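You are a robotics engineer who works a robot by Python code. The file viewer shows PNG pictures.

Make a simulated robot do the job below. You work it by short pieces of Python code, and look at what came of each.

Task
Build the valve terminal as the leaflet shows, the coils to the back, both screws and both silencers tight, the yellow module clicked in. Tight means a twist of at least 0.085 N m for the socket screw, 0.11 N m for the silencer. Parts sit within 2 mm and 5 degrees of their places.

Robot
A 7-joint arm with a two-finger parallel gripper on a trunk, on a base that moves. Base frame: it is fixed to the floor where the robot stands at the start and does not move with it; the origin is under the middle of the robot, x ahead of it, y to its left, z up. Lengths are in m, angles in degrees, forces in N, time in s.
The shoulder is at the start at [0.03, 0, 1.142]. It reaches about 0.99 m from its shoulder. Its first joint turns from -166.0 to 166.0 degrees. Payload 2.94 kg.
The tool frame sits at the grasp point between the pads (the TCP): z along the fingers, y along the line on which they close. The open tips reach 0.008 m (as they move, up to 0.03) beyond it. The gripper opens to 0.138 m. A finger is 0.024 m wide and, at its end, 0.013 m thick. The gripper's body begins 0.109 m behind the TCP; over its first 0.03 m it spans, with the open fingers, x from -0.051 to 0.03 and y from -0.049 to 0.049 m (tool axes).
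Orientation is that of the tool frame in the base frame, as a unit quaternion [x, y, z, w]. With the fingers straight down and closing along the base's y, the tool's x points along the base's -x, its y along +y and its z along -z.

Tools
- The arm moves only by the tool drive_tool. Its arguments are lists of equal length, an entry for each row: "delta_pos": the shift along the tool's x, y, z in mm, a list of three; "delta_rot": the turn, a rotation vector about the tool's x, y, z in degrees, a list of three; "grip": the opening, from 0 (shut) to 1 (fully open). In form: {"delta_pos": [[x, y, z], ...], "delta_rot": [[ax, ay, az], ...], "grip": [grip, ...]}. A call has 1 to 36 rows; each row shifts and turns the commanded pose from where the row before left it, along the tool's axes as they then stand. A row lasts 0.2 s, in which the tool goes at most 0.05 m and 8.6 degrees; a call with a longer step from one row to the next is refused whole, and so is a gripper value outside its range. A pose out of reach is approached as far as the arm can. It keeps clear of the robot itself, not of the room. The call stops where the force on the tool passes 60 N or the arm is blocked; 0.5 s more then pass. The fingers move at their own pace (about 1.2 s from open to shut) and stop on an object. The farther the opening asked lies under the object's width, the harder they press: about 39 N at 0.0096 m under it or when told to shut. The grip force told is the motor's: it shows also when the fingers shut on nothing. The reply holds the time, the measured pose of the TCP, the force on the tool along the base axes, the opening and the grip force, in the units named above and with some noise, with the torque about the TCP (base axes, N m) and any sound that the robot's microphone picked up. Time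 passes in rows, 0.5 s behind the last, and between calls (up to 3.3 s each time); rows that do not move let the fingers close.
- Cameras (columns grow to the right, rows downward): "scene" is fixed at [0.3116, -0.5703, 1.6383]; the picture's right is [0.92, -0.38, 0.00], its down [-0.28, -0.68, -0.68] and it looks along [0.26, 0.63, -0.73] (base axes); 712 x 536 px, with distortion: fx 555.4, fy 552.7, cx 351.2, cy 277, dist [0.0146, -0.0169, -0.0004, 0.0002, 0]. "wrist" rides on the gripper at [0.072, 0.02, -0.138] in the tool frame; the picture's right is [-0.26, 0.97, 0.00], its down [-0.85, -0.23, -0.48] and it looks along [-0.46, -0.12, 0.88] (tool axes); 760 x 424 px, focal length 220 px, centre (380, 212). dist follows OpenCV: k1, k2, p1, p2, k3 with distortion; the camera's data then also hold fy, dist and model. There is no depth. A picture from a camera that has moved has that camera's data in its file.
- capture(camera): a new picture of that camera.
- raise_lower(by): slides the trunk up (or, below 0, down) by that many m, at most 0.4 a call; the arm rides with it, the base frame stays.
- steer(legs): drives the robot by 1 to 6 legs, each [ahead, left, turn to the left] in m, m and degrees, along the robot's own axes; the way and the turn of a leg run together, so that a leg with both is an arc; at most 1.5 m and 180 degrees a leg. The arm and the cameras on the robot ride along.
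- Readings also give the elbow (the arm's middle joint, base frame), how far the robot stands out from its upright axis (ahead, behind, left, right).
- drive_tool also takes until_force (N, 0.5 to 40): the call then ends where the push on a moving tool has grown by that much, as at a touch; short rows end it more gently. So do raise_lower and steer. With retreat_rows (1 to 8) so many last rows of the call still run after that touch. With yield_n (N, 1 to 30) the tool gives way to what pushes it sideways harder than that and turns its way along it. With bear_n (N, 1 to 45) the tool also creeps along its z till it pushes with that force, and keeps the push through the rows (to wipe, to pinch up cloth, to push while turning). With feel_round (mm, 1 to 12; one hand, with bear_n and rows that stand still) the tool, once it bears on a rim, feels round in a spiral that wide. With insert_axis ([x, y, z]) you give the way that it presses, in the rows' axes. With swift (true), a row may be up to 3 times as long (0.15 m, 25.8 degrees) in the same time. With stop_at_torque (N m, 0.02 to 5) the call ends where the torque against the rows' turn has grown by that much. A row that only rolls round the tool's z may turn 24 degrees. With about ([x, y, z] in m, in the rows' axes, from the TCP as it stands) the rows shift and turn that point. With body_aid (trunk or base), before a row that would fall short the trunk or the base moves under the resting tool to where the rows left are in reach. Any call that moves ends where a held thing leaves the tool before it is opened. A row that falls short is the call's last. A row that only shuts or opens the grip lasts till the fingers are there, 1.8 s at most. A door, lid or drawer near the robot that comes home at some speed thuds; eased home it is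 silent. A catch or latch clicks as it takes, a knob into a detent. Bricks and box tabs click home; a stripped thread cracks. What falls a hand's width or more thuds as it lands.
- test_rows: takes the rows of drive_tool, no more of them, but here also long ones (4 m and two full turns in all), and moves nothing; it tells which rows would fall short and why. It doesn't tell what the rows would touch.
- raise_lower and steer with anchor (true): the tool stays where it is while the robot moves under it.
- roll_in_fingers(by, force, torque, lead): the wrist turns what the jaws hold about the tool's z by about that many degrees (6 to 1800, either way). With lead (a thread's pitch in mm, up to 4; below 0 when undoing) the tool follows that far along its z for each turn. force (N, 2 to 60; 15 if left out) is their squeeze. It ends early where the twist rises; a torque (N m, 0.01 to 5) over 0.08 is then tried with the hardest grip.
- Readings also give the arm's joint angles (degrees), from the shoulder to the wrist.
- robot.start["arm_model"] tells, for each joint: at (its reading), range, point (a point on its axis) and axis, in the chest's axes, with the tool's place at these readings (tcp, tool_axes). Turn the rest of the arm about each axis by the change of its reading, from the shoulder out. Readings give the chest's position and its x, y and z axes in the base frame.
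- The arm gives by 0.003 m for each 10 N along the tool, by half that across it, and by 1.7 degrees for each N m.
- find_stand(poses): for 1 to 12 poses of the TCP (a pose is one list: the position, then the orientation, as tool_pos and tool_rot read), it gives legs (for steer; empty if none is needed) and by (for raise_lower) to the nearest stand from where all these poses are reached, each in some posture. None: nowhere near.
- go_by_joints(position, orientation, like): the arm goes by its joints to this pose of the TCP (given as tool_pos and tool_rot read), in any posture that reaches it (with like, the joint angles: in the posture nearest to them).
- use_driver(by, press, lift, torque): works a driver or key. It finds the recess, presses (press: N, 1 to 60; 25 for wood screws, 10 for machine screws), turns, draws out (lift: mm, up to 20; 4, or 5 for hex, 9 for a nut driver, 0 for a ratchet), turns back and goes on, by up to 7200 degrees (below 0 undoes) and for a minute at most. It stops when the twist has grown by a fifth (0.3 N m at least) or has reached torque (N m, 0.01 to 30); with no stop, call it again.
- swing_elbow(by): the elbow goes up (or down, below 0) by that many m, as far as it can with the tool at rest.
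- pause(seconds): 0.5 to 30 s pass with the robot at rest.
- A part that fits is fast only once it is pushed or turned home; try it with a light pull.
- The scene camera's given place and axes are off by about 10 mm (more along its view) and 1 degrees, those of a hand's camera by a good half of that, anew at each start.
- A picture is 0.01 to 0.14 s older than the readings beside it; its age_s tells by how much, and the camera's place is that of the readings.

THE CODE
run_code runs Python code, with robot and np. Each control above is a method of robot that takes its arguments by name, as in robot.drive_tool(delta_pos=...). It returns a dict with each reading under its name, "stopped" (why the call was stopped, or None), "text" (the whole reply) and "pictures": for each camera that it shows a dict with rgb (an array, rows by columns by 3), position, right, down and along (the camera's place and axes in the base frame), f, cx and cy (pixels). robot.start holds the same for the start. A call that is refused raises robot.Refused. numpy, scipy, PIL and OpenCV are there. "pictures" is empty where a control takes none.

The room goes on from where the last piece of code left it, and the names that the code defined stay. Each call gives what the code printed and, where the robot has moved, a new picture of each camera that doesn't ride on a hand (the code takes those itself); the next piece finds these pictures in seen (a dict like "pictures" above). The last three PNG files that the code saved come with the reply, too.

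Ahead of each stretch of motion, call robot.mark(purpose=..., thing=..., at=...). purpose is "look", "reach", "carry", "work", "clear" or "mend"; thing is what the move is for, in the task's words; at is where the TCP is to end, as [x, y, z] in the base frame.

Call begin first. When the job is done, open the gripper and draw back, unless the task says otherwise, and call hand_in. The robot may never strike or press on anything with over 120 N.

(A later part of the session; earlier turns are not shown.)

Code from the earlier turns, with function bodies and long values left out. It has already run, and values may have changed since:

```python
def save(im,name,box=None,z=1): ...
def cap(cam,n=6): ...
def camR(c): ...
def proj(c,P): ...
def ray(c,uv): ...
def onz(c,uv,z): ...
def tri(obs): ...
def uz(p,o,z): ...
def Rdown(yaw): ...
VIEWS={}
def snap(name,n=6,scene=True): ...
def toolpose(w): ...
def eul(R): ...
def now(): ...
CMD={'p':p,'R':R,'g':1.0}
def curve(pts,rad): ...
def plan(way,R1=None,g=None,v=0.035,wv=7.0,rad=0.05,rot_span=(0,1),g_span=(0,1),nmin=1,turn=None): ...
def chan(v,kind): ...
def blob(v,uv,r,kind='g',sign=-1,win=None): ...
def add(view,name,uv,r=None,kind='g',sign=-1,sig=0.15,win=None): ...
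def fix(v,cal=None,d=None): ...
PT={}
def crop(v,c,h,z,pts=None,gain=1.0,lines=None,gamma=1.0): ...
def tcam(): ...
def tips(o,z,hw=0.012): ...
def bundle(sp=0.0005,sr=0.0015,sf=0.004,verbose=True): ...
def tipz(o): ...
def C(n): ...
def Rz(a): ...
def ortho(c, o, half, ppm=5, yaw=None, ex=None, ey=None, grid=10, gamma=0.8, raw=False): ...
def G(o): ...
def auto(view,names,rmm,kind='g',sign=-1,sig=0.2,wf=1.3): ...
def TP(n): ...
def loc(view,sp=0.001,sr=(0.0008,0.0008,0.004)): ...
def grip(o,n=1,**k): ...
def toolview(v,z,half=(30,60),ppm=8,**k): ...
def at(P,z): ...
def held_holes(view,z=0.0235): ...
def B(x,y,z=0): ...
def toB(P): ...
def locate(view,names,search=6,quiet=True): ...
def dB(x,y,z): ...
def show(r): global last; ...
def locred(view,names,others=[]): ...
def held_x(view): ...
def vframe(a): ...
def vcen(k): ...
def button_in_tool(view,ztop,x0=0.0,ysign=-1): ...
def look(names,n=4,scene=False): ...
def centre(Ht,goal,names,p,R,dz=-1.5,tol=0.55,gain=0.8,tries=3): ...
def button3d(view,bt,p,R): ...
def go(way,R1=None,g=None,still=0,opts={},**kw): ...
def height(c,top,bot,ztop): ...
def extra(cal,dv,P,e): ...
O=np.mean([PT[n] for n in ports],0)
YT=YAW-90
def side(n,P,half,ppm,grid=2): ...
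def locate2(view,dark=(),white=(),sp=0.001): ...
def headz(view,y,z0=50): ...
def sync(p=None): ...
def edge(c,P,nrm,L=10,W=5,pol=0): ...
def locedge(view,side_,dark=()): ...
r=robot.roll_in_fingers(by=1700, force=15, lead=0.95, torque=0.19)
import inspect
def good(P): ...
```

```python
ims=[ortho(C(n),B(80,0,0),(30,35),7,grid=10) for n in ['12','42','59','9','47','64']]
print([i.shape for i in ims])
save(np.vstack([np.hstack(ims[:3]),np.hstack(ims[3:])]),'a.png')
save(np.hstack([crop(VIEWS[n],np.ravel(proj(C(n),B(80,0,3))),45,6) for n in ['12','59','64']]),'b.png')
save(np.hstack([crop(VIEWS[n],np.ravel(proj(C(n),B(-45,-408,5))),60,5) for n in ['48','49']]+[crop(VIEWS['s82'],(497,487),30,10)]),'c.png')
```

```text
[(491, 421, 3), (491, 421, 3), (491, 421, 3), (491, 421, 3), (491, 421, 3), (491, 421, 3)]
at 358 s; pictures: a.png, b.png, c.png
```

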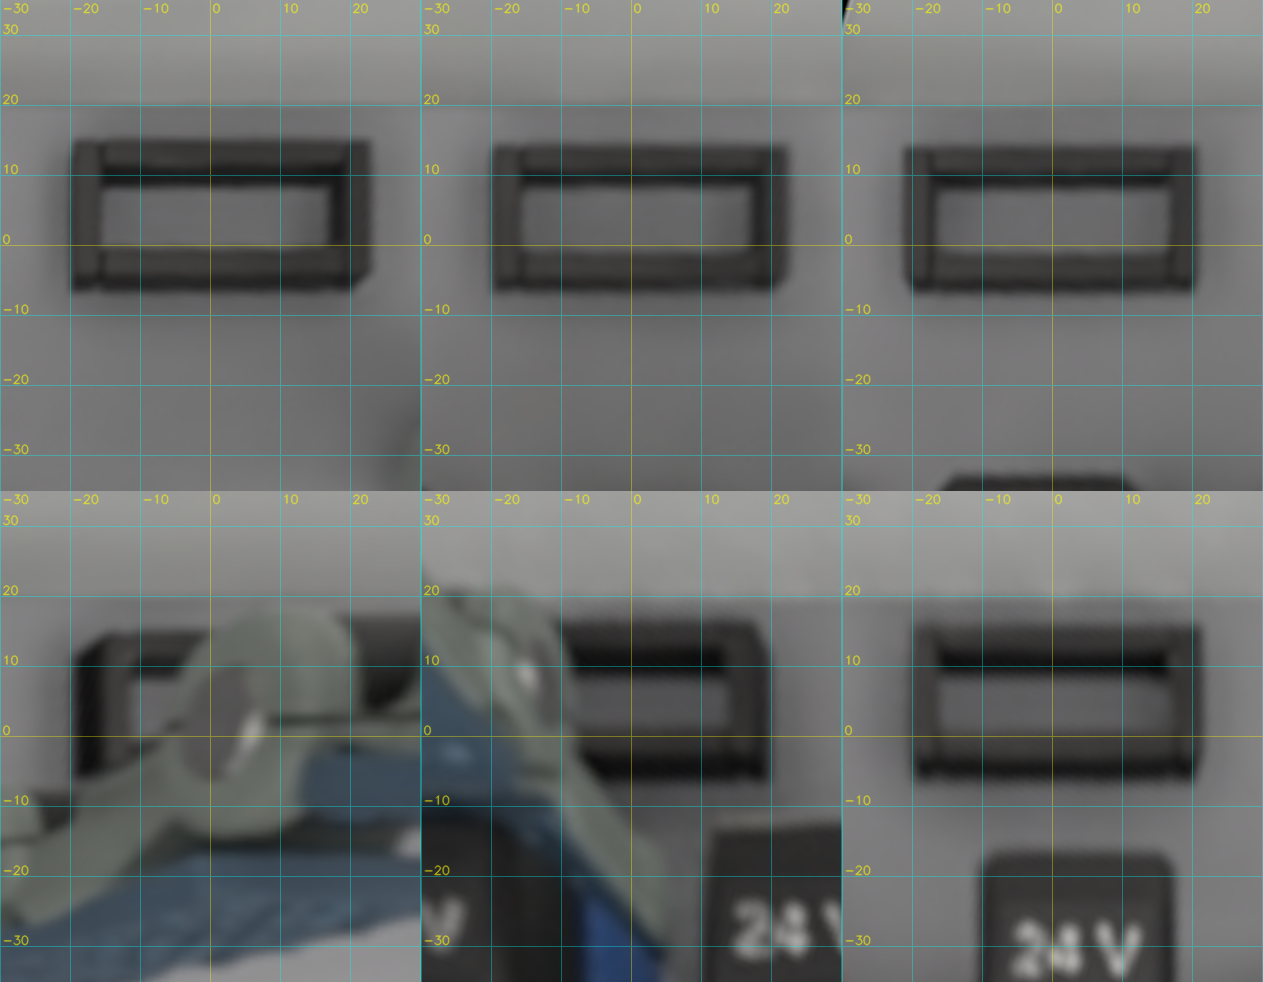

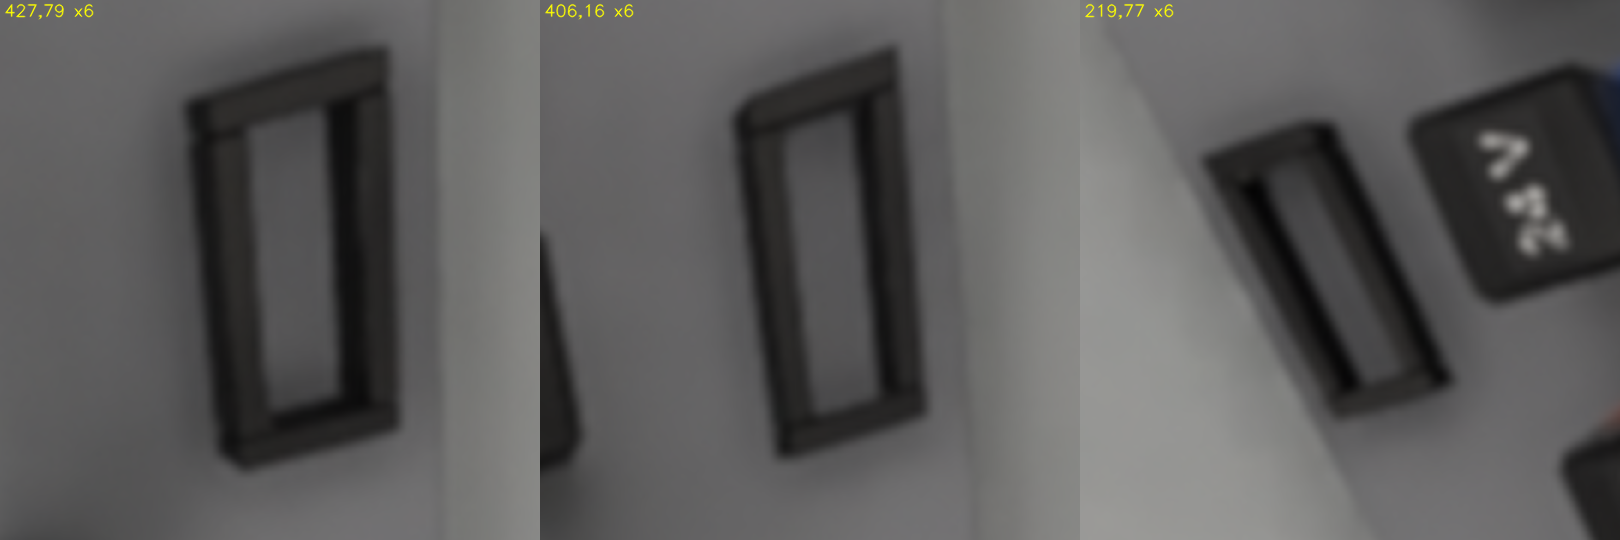

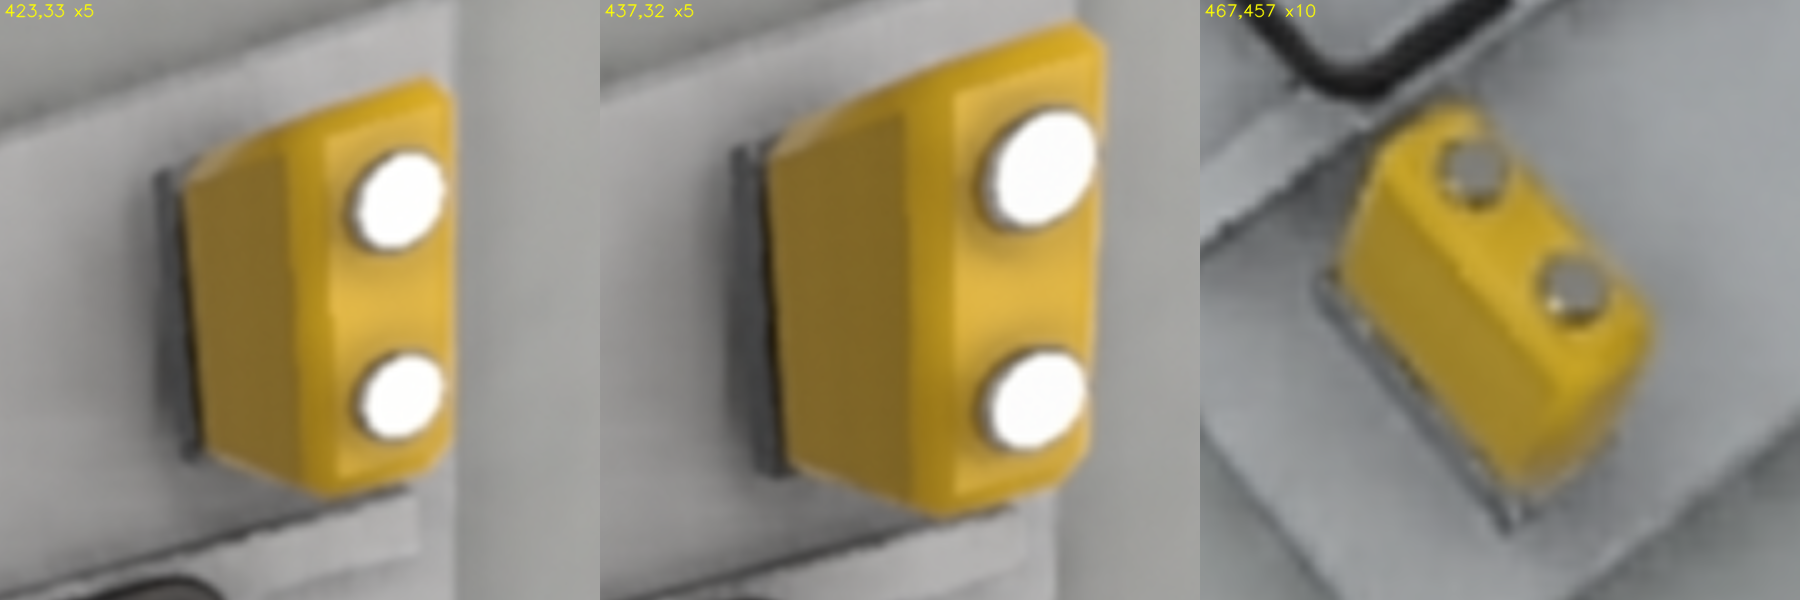

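```python
ims=[ortho(C(n),B(83,0,6),(25,14),10,grid=5,gamma=0.6) for n in ['11','12','42','43','59','60','64','80']]
save(np.vstack([np.hstack(ims[:2]),np.hstack(ims[2:4]),np.hstack(ims[4:6]),np.hstack(ims[6:])]),'a.png')
ims=[ortho(C(n),B(-45,-408,z),(30,20),8,grid=5) for z in (27,-16,-22) for n in ['48','49']]
save(np.vstack([np.hstack(ims[:2]),np.hstack(ims[2:4]),np.hstack(ims[4:6])]),'b.png')
ez=np.array([0,0,1.]);eyb=dB(0,1000,0);exb=dB(1000,0,0)
ims=[ortho(C(n),B(-35,-408,0),(35,40),7,ex=eyb,ey=ez,grid=5) for n in ['48','49','61']]+[ortho(C('s82'),B(-55,-408,0),(35,40),7,ex=-eyb,ey=ez,grid=5)]
save(np.vstack([np.hstack(ims[:2]),np.hstack(ims[2:])]),'c.png')
```

```text
at 358 s; pictures: a.png, b.png, c.png
```

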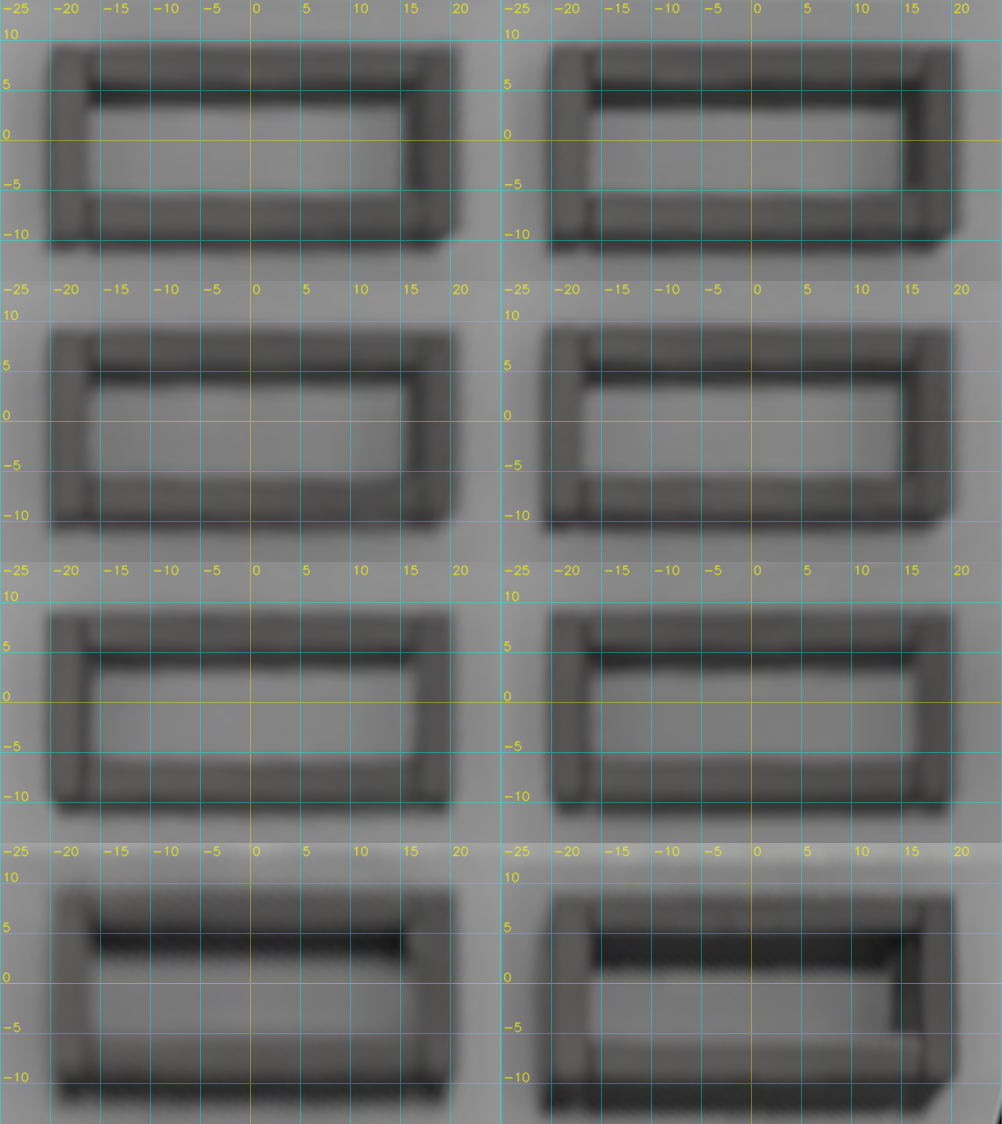

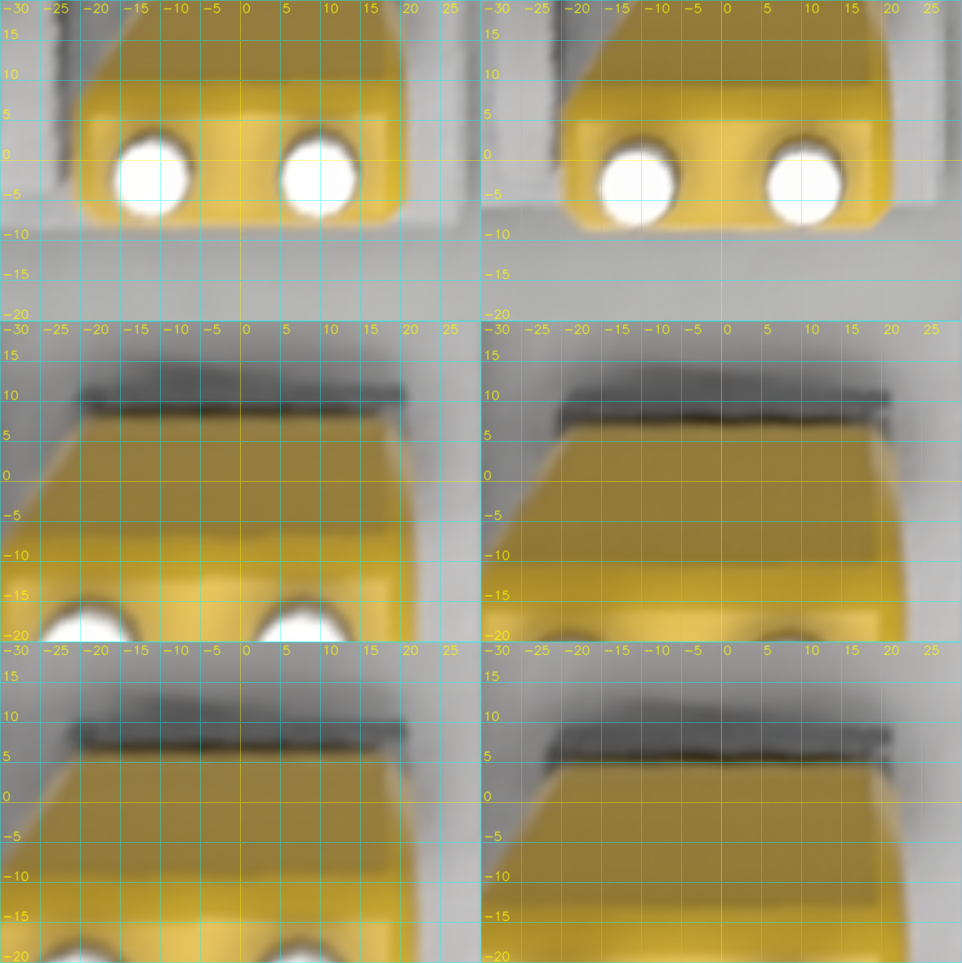

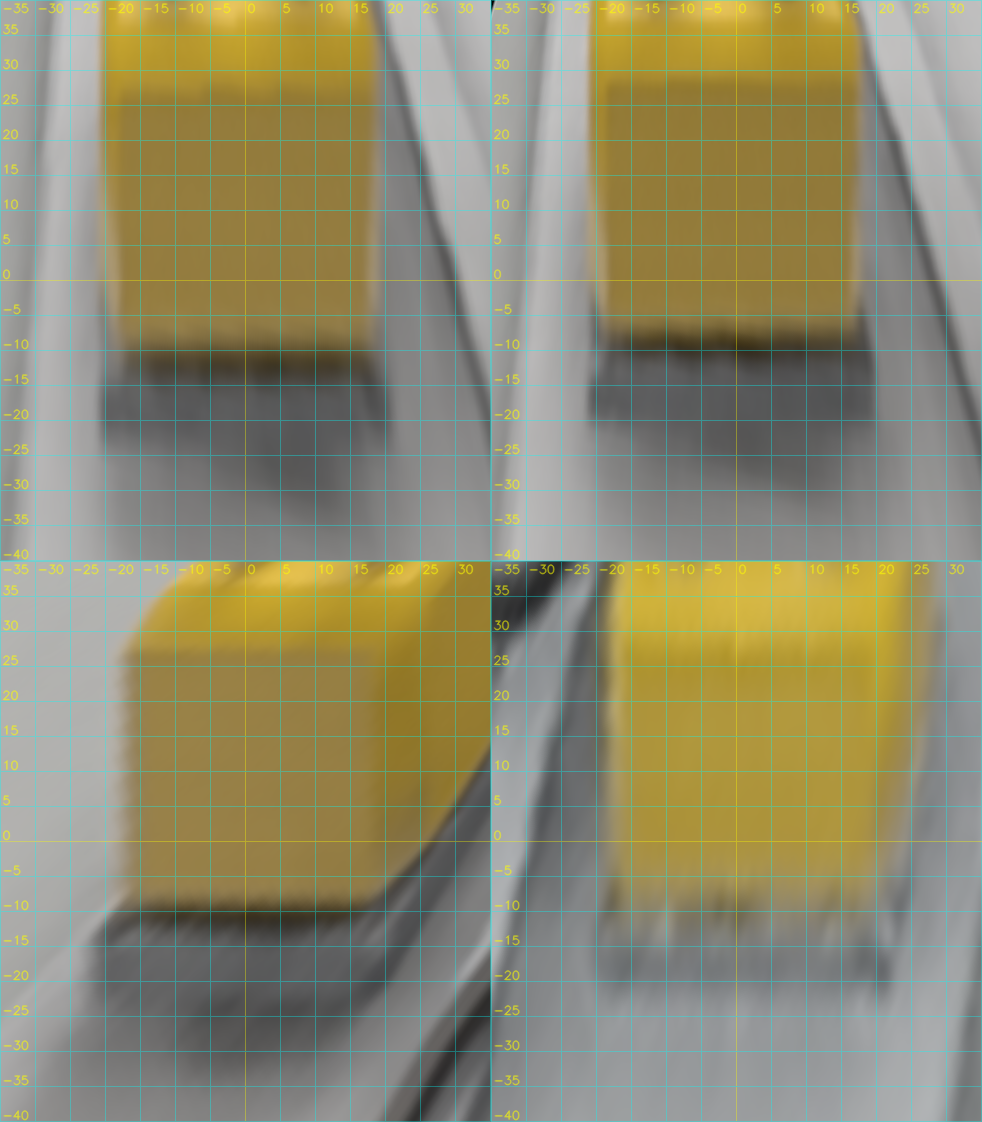

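```python
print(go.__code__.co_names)
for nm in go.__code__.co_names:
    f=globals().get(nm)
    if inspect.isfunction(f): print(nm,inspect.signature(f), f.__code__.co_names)
print(G(0.036),tipz(0.036),tipz(0.02),B(-45,-408,31.3))
for n in ['11','48','61']: print(n,VIEWS[n]['joints'])
print({k:np.round(toB(v),1) for k,v in PT.items()})
```

```text
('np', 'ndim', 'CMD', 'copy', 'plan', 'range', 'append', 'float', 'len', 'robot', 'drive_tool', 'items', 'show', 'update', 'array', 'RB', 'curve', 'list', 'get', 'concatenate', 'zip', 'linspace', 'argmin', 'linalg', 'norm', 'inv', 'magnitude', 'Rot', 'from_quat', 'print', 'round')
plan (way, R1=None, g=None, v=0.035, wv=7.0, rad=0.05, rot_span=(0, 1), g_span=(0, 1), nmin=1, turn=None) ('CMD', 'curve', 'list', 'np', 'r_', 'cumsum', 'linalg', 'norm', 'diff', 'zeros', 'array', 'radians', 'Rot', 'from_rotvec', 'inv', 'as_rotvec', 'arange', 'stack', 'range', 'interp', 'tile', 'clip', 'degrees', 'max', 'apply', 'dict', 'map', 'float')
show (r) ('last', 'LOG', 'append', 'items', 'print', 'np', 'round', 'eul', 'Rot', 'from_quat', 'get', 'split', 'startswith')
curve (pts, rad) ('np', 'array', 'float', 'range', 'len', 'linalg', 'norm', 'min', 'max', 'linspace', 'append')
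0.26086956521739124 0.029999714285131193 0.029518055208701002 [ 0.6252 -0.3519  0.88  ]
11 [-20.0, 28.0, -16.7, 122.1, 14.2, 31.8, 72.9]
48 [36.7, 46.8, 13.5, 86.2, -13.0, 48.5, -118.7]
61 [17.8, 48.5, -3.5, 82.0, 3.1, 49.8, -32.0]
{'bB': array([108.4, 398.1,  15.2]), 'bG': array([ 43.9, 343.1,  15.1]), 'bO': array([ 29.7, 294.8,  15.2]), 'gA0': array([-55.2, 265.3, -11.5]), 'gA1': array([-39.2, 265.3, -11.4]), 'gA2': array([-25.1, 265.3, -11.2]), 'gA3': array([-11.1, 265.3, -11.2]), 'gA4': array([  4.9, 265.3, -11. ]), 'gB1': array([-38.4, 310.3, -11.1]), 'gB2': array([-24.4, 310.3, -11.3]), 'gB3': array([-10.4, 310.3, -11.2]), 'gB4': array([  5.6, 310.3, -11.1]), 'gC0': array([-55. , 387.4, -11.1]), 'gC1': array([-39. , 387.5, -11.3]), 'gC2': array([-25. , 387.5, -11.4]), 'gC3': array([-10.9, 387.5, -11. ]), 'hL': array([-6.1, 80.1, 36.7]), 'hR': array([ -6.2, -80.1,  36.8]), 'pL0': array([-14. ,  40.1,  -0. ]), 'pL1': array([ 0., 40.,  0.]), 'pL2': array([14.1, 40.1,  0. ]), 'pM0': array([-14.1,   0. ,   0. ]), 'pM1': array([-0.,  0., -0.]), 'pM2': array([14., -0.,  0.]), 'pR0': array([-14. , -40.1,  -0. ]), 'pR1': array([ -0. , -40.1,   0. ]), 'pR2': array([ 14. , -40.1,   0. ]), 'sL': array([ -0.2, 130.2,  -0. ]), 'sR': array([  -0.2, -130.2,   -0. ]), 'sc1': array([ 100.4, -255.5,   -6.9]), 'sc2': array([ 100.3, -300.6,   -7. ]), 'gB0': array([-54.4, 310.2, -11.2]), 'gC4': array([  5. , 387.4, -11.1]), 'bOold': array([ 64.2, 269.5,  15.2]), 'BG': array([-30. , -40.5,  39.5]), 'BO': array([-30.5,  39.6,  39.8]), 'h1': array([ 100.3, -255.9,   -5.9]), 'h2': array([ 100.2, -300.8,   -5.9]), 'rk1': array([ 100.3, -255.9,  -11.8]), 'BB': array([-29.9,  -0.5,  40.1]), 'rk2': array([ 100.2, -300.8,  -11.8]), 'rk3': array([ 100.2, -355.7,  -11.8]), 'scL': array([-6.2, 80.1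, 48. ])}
at 358 s; pictures: none, as the robot has not moved
```

```python
PM=B(-45,-408,31.3)
p0=CMD['p'].copy()
robot.mark(purpose='clear',thing='second silencer',at=[p0[0],p0[1],0.95])
way=[at(p0,0.985),at(PM,0.975),at(PM,0.922)]
rows=plan(way,R1=Rdown(YT),g=G(0.036),rad=0.035,rot_span=(0.12,0.85),g_span=(0.15,0.7))
print(type(rows),len(rows))
rr=rows[0] if isinstance(rows,tuple) else rows
print(len(rr['grip']))
print(robot.test_rows(**{k:rr[k] for k in ('delta_pos','delta_rot','grip')})['text'])
print(np.round(rr['delta_pos'],1)[:6],np.round(rr['delta_rot'],1)[:6],np.round(rr['grip'],3)[:6])
```

```text
<class 'tuple'> 4
24
every row is in reach
[[ -0.1  -0.2 -14.1]
 [ -0.1  -0.2 -17.6]
 [ -0.1  -0.2 -20.7]
 [ -1.8  -5.7 -22.4]
 [ -7.7 -21.  -11.5]
 [-11.2 -25.9   0.4]] [[ 0.   0.   0. ]
 [ 0.   0.   0. ]
 [-0.   0.   0.3]
 [-0.   0.   3. ]
 [-0.   0.   3.3]
 [-0.   0.   3.6]] [0.193 0.193 0.193 0.195 0.2   0.205]
at 358 s; pictures: scene
```

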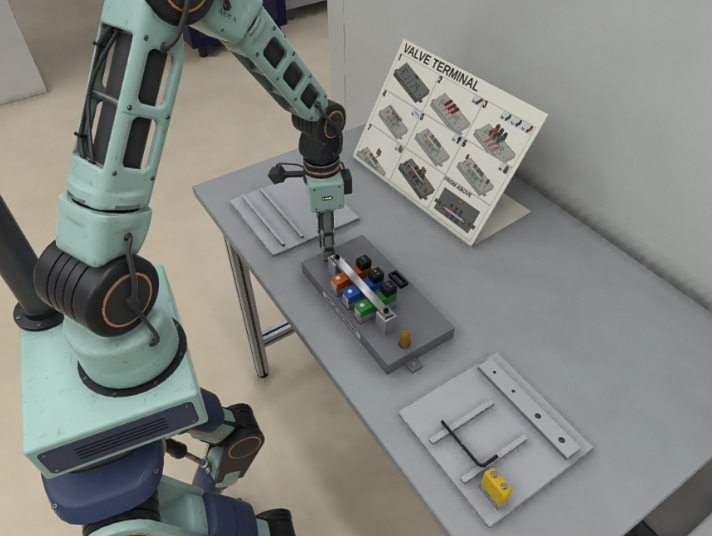

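```python
robot.mark(purpose='reach',thing='yellow module',at=[float(x) for x in PM])
go(way,R1=Rdown(YT),g=G(0.036),rad=0.035,rot_span=(0.12,0.85),g_span=(0.15,0.7))
snap('83',6)
save(VIEWS['83']['rgb'],'a.png',None,2)
p,R=TP('83'); print(toB(p),eul(R))
ims=[ortho(C('83'),B(-45,-408,z),(30,30),8,grid=5) for z in (30,33)]
save(np.hstack(ims),'b.png')
```

```text
t 363.3 pos [0.6217, -0.3518, 0.9224] yaw,ty,tx [-79.93  -0.09  -0.07] F [0.6, 0.0, -0.4] M [0.0, 0.0, 0.0] open 0.035 gf 0.0 j7 24.3
  rows 24 cmd [ 625.2 -351.9  922. ]
[ -46.8753 -405.9224   74.4771] [-79.9971  -0.0425  -0.1158]
at 363 s; pictures: scene, a.png, b.png
```

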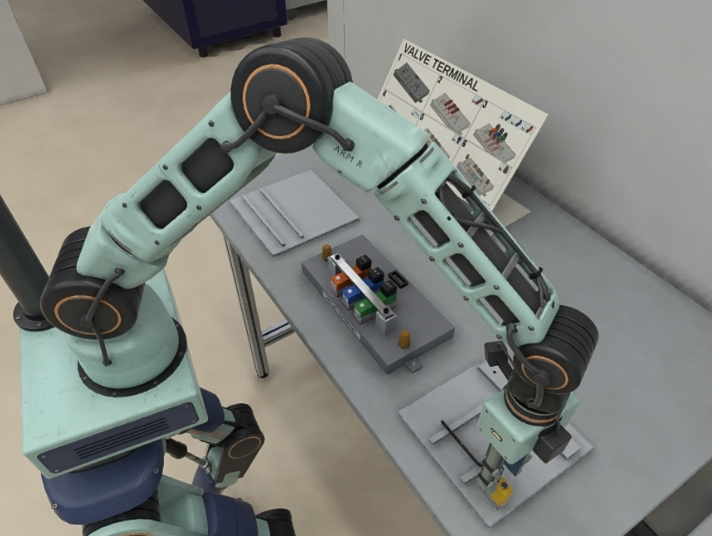

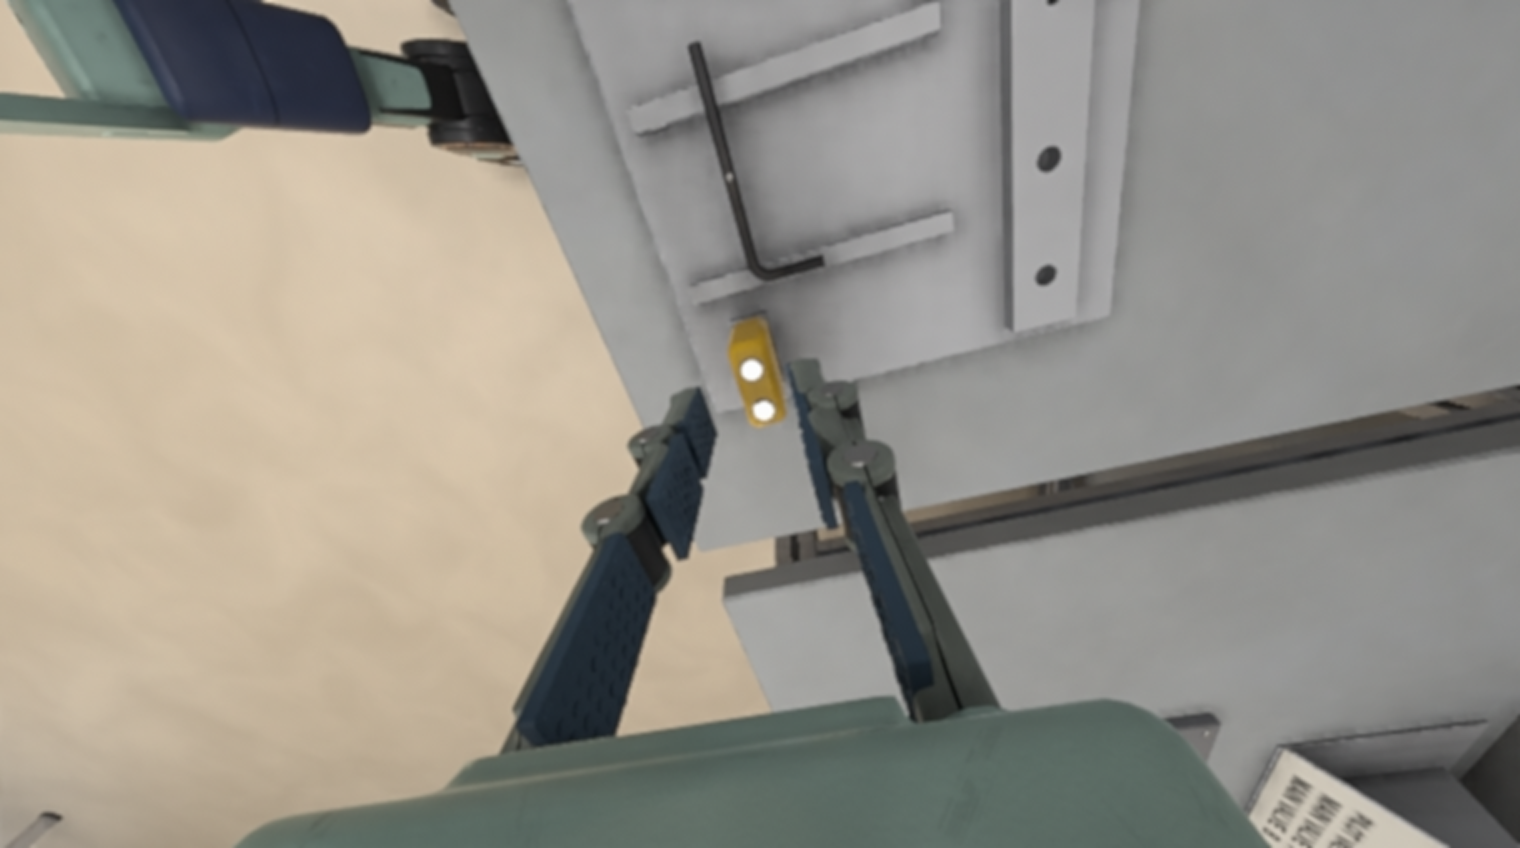

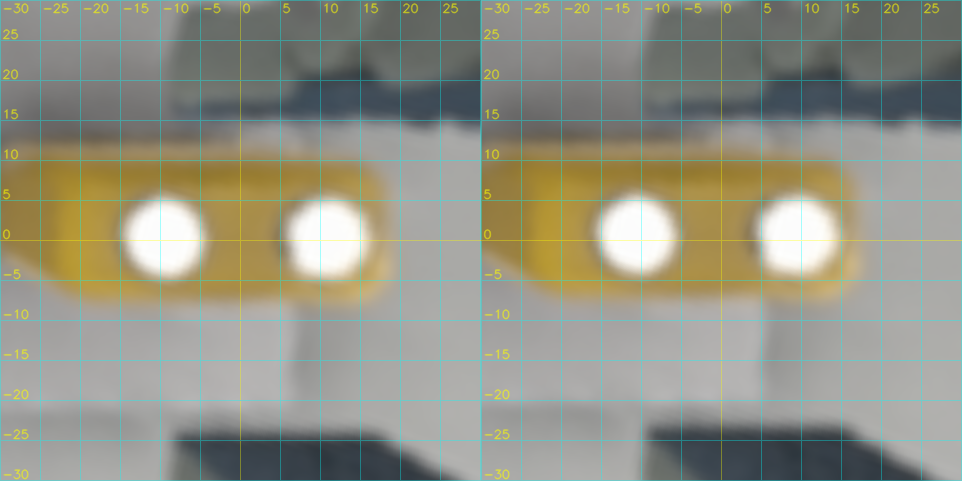

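```python
print(blob(VIEWS['83'],np.ravel(proj(C('83'),B(-45,-398,31.5))),6,sign=1))
def wblob(n,uv,r=9):
    im=VIEWS[n].get('f32',VIEWS[n]['rgb']).astype(float)
    x0,y0=int(round(uv[0])),int(round(uv[1]))
    for it in range(3):
        ys,xs=np.mgrid[y0-r:y0+r+1,x0-r:x0+r+1]
        b=im[ys,xs,2]; m=(xs-x0)**2+(ys-y0)**2<=r*r
        lo,hi=np.percentile(b[m],10),b[m].max()
        w=np.clip((b-lo)/(hi-lo)-0.35,0,0.4)*m
        u,v=(w*xs).sum()/w.sum(),(w*ys).sum()/w.sum()
        x0,y0=int(round(u)),int(round(v))
    return np.array([u,v])
for y in (-398,-418):
    obs=[]
    for n,r in (('83',9),('48',14),('49',16)):
        uv=wblob(n,np.ravel(proj(C(n),B(-45,y,31.5))),r)
        obs.append((C(n),uv)); print(n,uv,[np.round(toB(np.ravel(onz(C(n),uv,O[2]+z/1000))),2) for z in (31,32)])
    t=tri(obs); print(t, toB(t[0] if isinstance(t,tuple) else t))
p,R=locate2('83',dark=['rk2','rk3']); print(toB(p),eul(R))
```

```text
[375.5068 184.6926]
83 [375.3914 184.6374] [array([ -44.54, -398.11,   31.  ]), array([ -44.42, -397.75,   32.  ])]
48 [503.9762 111.8915] [array([ -45.91, -397.5 ,   31.  ]), array([ -45.43, -397.69,   32.  ])]
49 [526.0348 111.7388] [array([ -47.13, -398.02,   31.  ]), array([ -46.56, -398.23,   32.  ])]
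(array([ 0.6235, -0.342 ,  0.8818]), [array([-0.59,  0.85]), array([ 0.2 , -0.15]), array([-2.  ,  1.61])]) [ -44.9869 -397.96     33.139 ]
83 [381.4077 204.9597] [array([ -44.66, -418.46,   31.  ]), array([ -44.53, -417.99,   32.  ])]
48 [503.1367  72.6508] [array([ -45.64, -417.98,   31.  ]), array([ -45.16, -418.03,   32.  ])]
49 [526.4586  65.1103] [array([ -46.6 , -418.53,   31.  ]), array([ -46.04, -418.58,   32.  ])]
(array([ 0.6271, -0.3619,  0.8814]), [array([-0.36,  0.6 ]), array([ 0.24, -0.25]), array([-1.65,  1.63])]) [ -44.924  -418.1477   32.7382]
used ['rk3']
loc 83 [-0.53 -1.47 -0.3  -0.21  0.12 -0.6 ] rms 0.01 true [ 622.43 -351.7   922.86] [-80.03  -0.04  -0.13] true-cmd [-2.81  0.23  0.86]
[ -47.7237 -407.2842   74.1956] [-80.0313  -0.0354  -0.1281]
at 363 s; pictures: none, as the robot has not moved
```

```python
tgt=PM+dB(2.0,-0.8,-0.5)
go([tgt],v=0.015,opts=dict(until_force=8))
snap('84',6,scene=False)
p,R=TP('84'); print(toB(p),eul(R))
p,R=locate2('84',dark=['rk3']); print(toB(p),eul(R))
def intool(n,uv,z):
    tc=tcam()
    d=np.array(tc['along'])+np.array(tc['right'])*(uv[0]-tc['cx'])/tc['f']+np.array(tc['down'])*(uv[1]-tc['cy'])/tc['f']
    o=np.array(tc['position']); return (o+d*(z/1000-o[2])/d[2])*1000
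for y in (-398,-418):
    uv=wblob('84',np.ravel(proj(C('84'),B(-45,y,33))),11)
    print(uv,[np.round(intool('84',uv,z),2) for z in (-1,-2,-3)])
save(VIEWS['84']['rgb'],'a.png',(260,120,500,330),5)
```

```text
t 365.5 pos [0.6236, -0.352, 0.8783] yaw,ty,tx [-79.93  -0.09  -0.07] F [0.0, 0.7, -0.5] M [-0.03, 0.0, 0.01] open 0.035 gf 0.1 j7 23.0
  rows 4 cmd [ 627.3 -352.4  879.5]
[ -45.9456 -407.4413   30.7369] [-79.9549  -0.0541  -0.0855]
used ['rk3']
loc 84 [ 0.22 -1.42  0.13 -0.17 -0.04 -0.58] rms 0.01 true [ 624.38 -352.98  879.55] [-79.99  -0.06  -0.1 ] true-cmd [-2.96 -0.61  0.08]
[ -46.0216 -408.8829   30.8829] [-79.988   -0.0566  -0.0951]
[370.1381 206.9929] [array([ 9.12, -0.15, -1.  ]), array([ 9.59,  0.03, -2.  ]), array([10.06,  0.22, -3.  ])]
[378.0521 232.2683] [array([-12.26,  -0.43,  -1.  ]), array([-11.63,  -0.24,  -2.  ]), array([-11.  ,  -0.06,  -3.  ])]
at 365 s; pictures: scene, a.png
```

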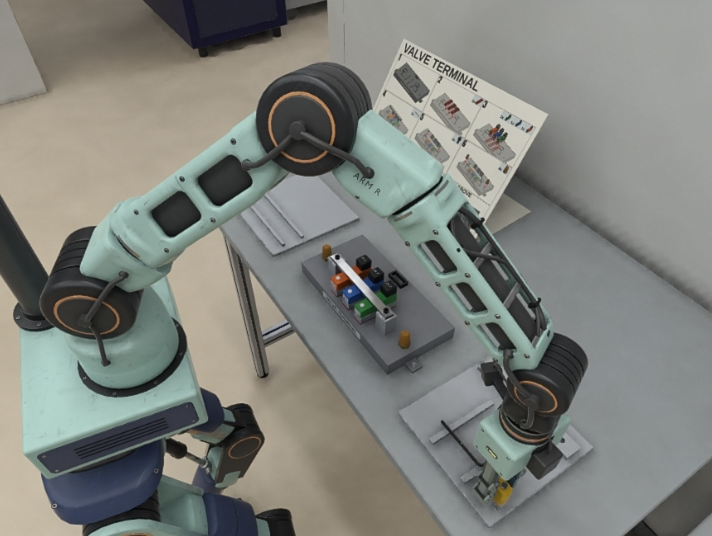

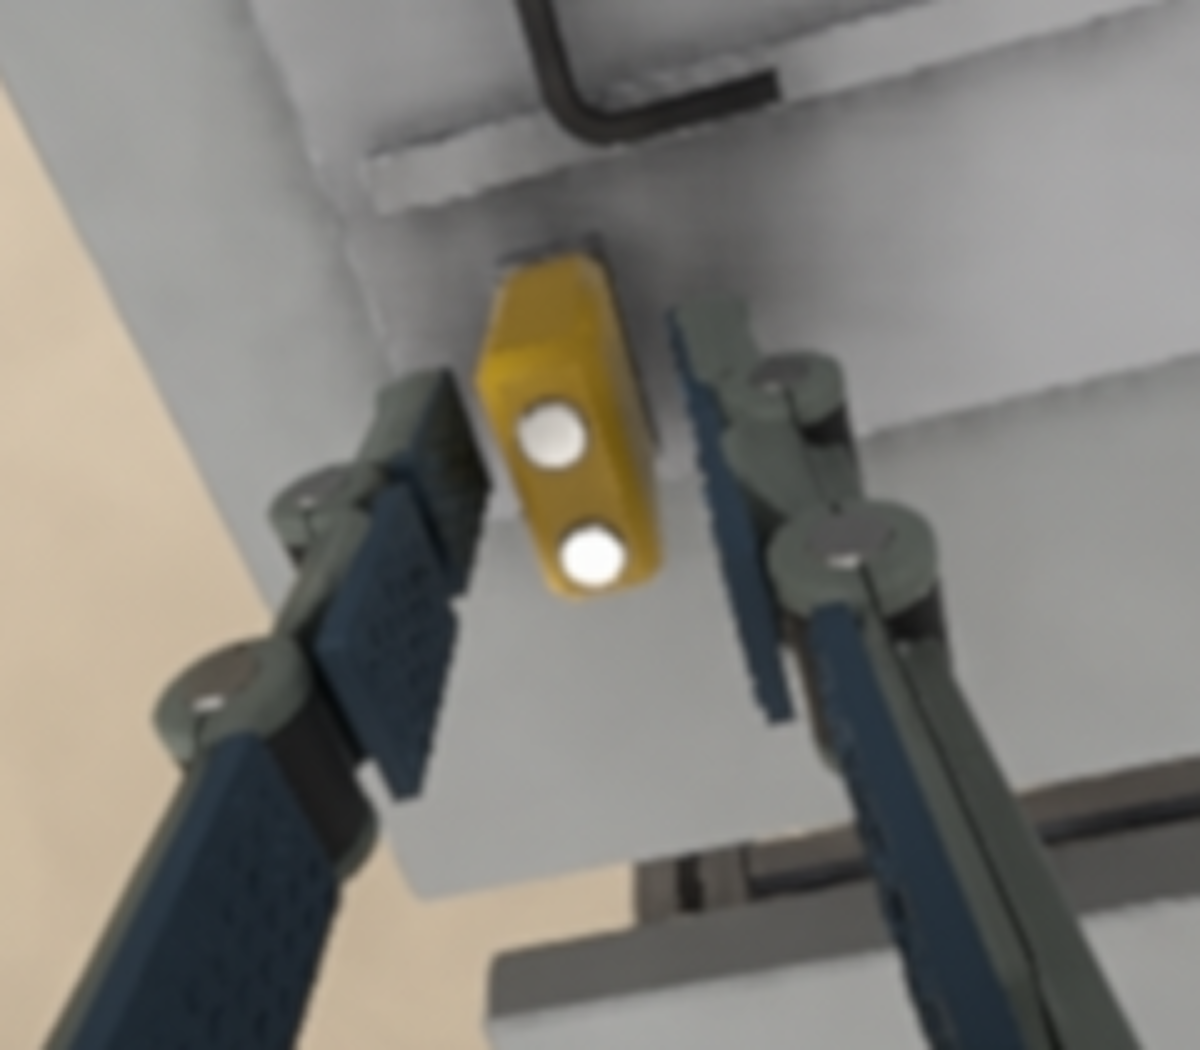

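```python
grip(0.008)
snap('85',6,scene=False)
p,R=TP('85'); print(toB(p),eul(R))
p,R=locate2('85',dark=['rk3']); print(toB(p),eul(R))
save(VIEWS['85']['rgb'],'a.png',(300,140,440,280),7)
ims=[toolview(VIEWS['85'],z,half=(20,35),ppm=8,grid=5) for z in (-3,1,43,47)]
save(np.hstack(ims),'b.png')
```

```text
t 366.2 pos [0.6235, -0.3517, 0.8788] yaw,ty,tx [-79.93  -0.09  -0.07] F [0.0, 0.0, -0.2] M [-0.01, 0.01, -0.03] open 0.0181 gf 31.3 j7 23.0
   > mean force: [-0.08, 0.39, -0.15]
[ -46.0515 -407.1094   31.2301] [-79.956   -0.0702  -0.0821]
used ['rk3']
loc 85 [ 0.26 -1.48  0.16 -0.17 -0.05 -0.6 ] rms 0.01 true [ 624.26 -352.73  880.07] [-79.99  -0.07  -0.09] true-cmd [-3.08 -0.37  0.61]
[ -46.0951 -408.6209   31.4075] [-79.9901  -0.0732  -0.0921]
at 366 s; pictures: scene, a.png, b.png
```

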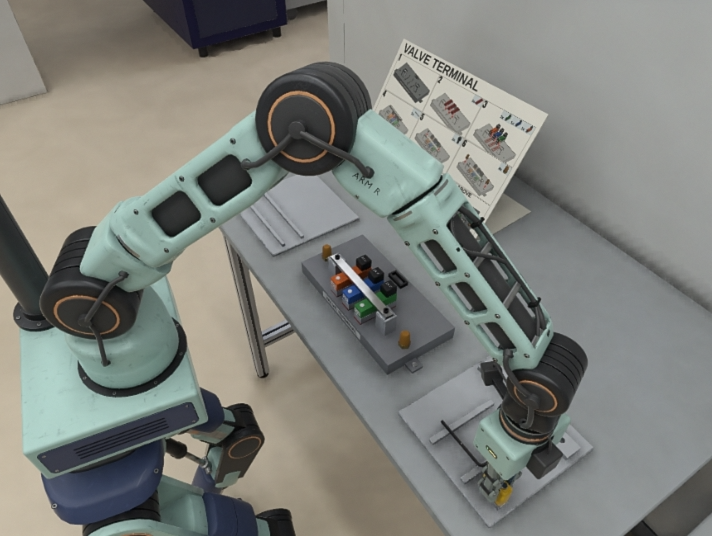

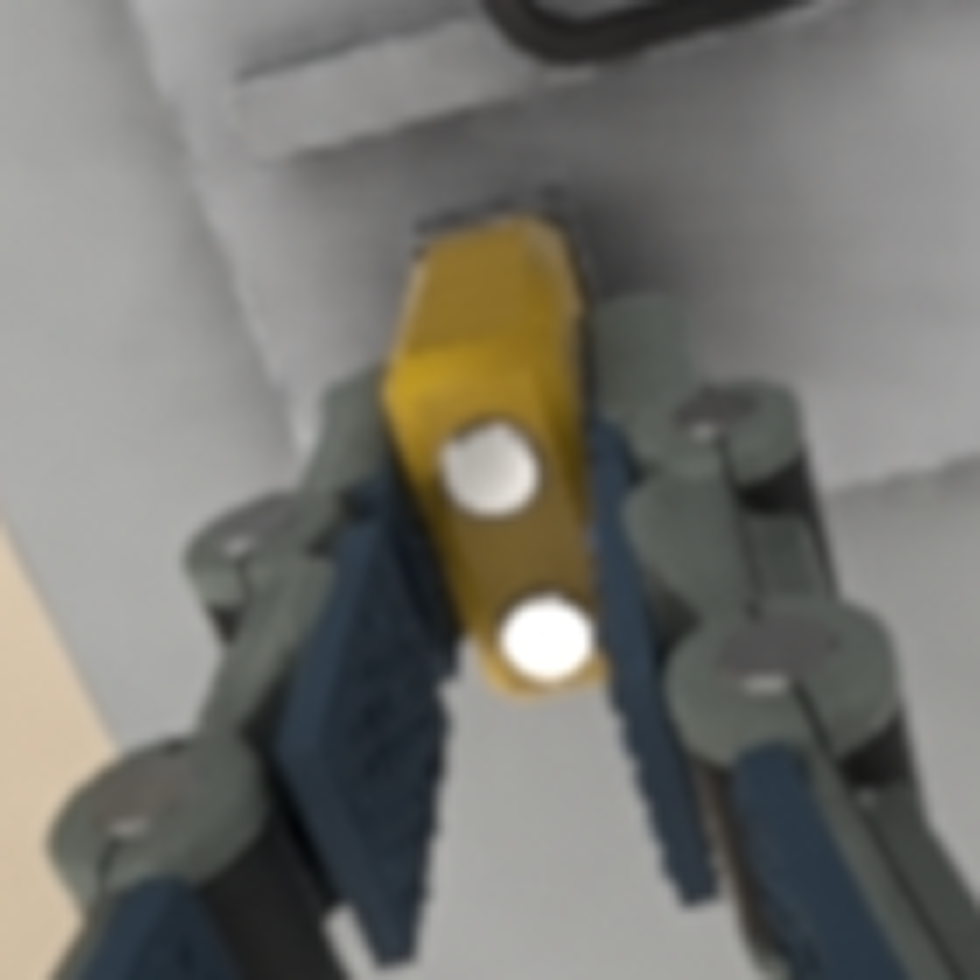

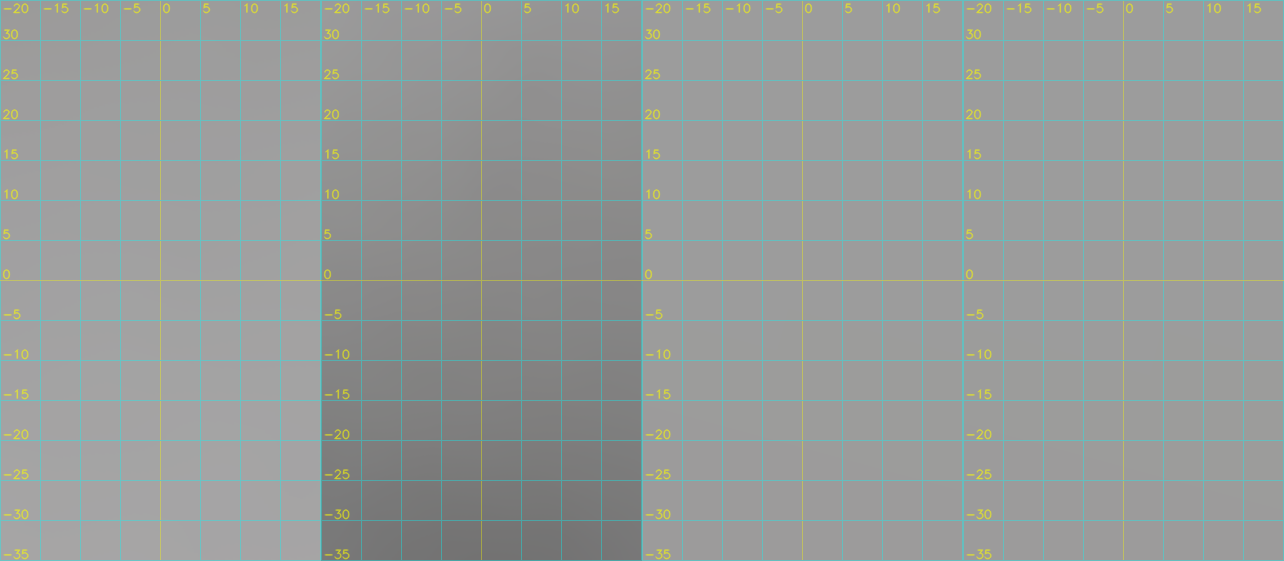

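```python
ims=[toolview(VIEWS['85'],z/1000,half=(18,32),ppm=10,grid=5) for z in (-3,1,41,53.2)]
save(np.hstack(ims),'a.png')
ims=[toolview(VIEWS['84'],z/1000,half=(18,32),ppm=10,grid=5) for z in (-3.5,0.5,40.5,52.7)]
save(np.hstack(ims),'b.png')
ims=[ortho(C('83'),B(-45,-408,z),(32,18),10,grid=5) for z in (34,30,-9,-21.8)]
save(np.vstack([np.hstack(ims[:2]),np.hstack(ims[2:])]),'c.png')
```

```text
at 366 s; pictures: a.png, b.png, c.png
```

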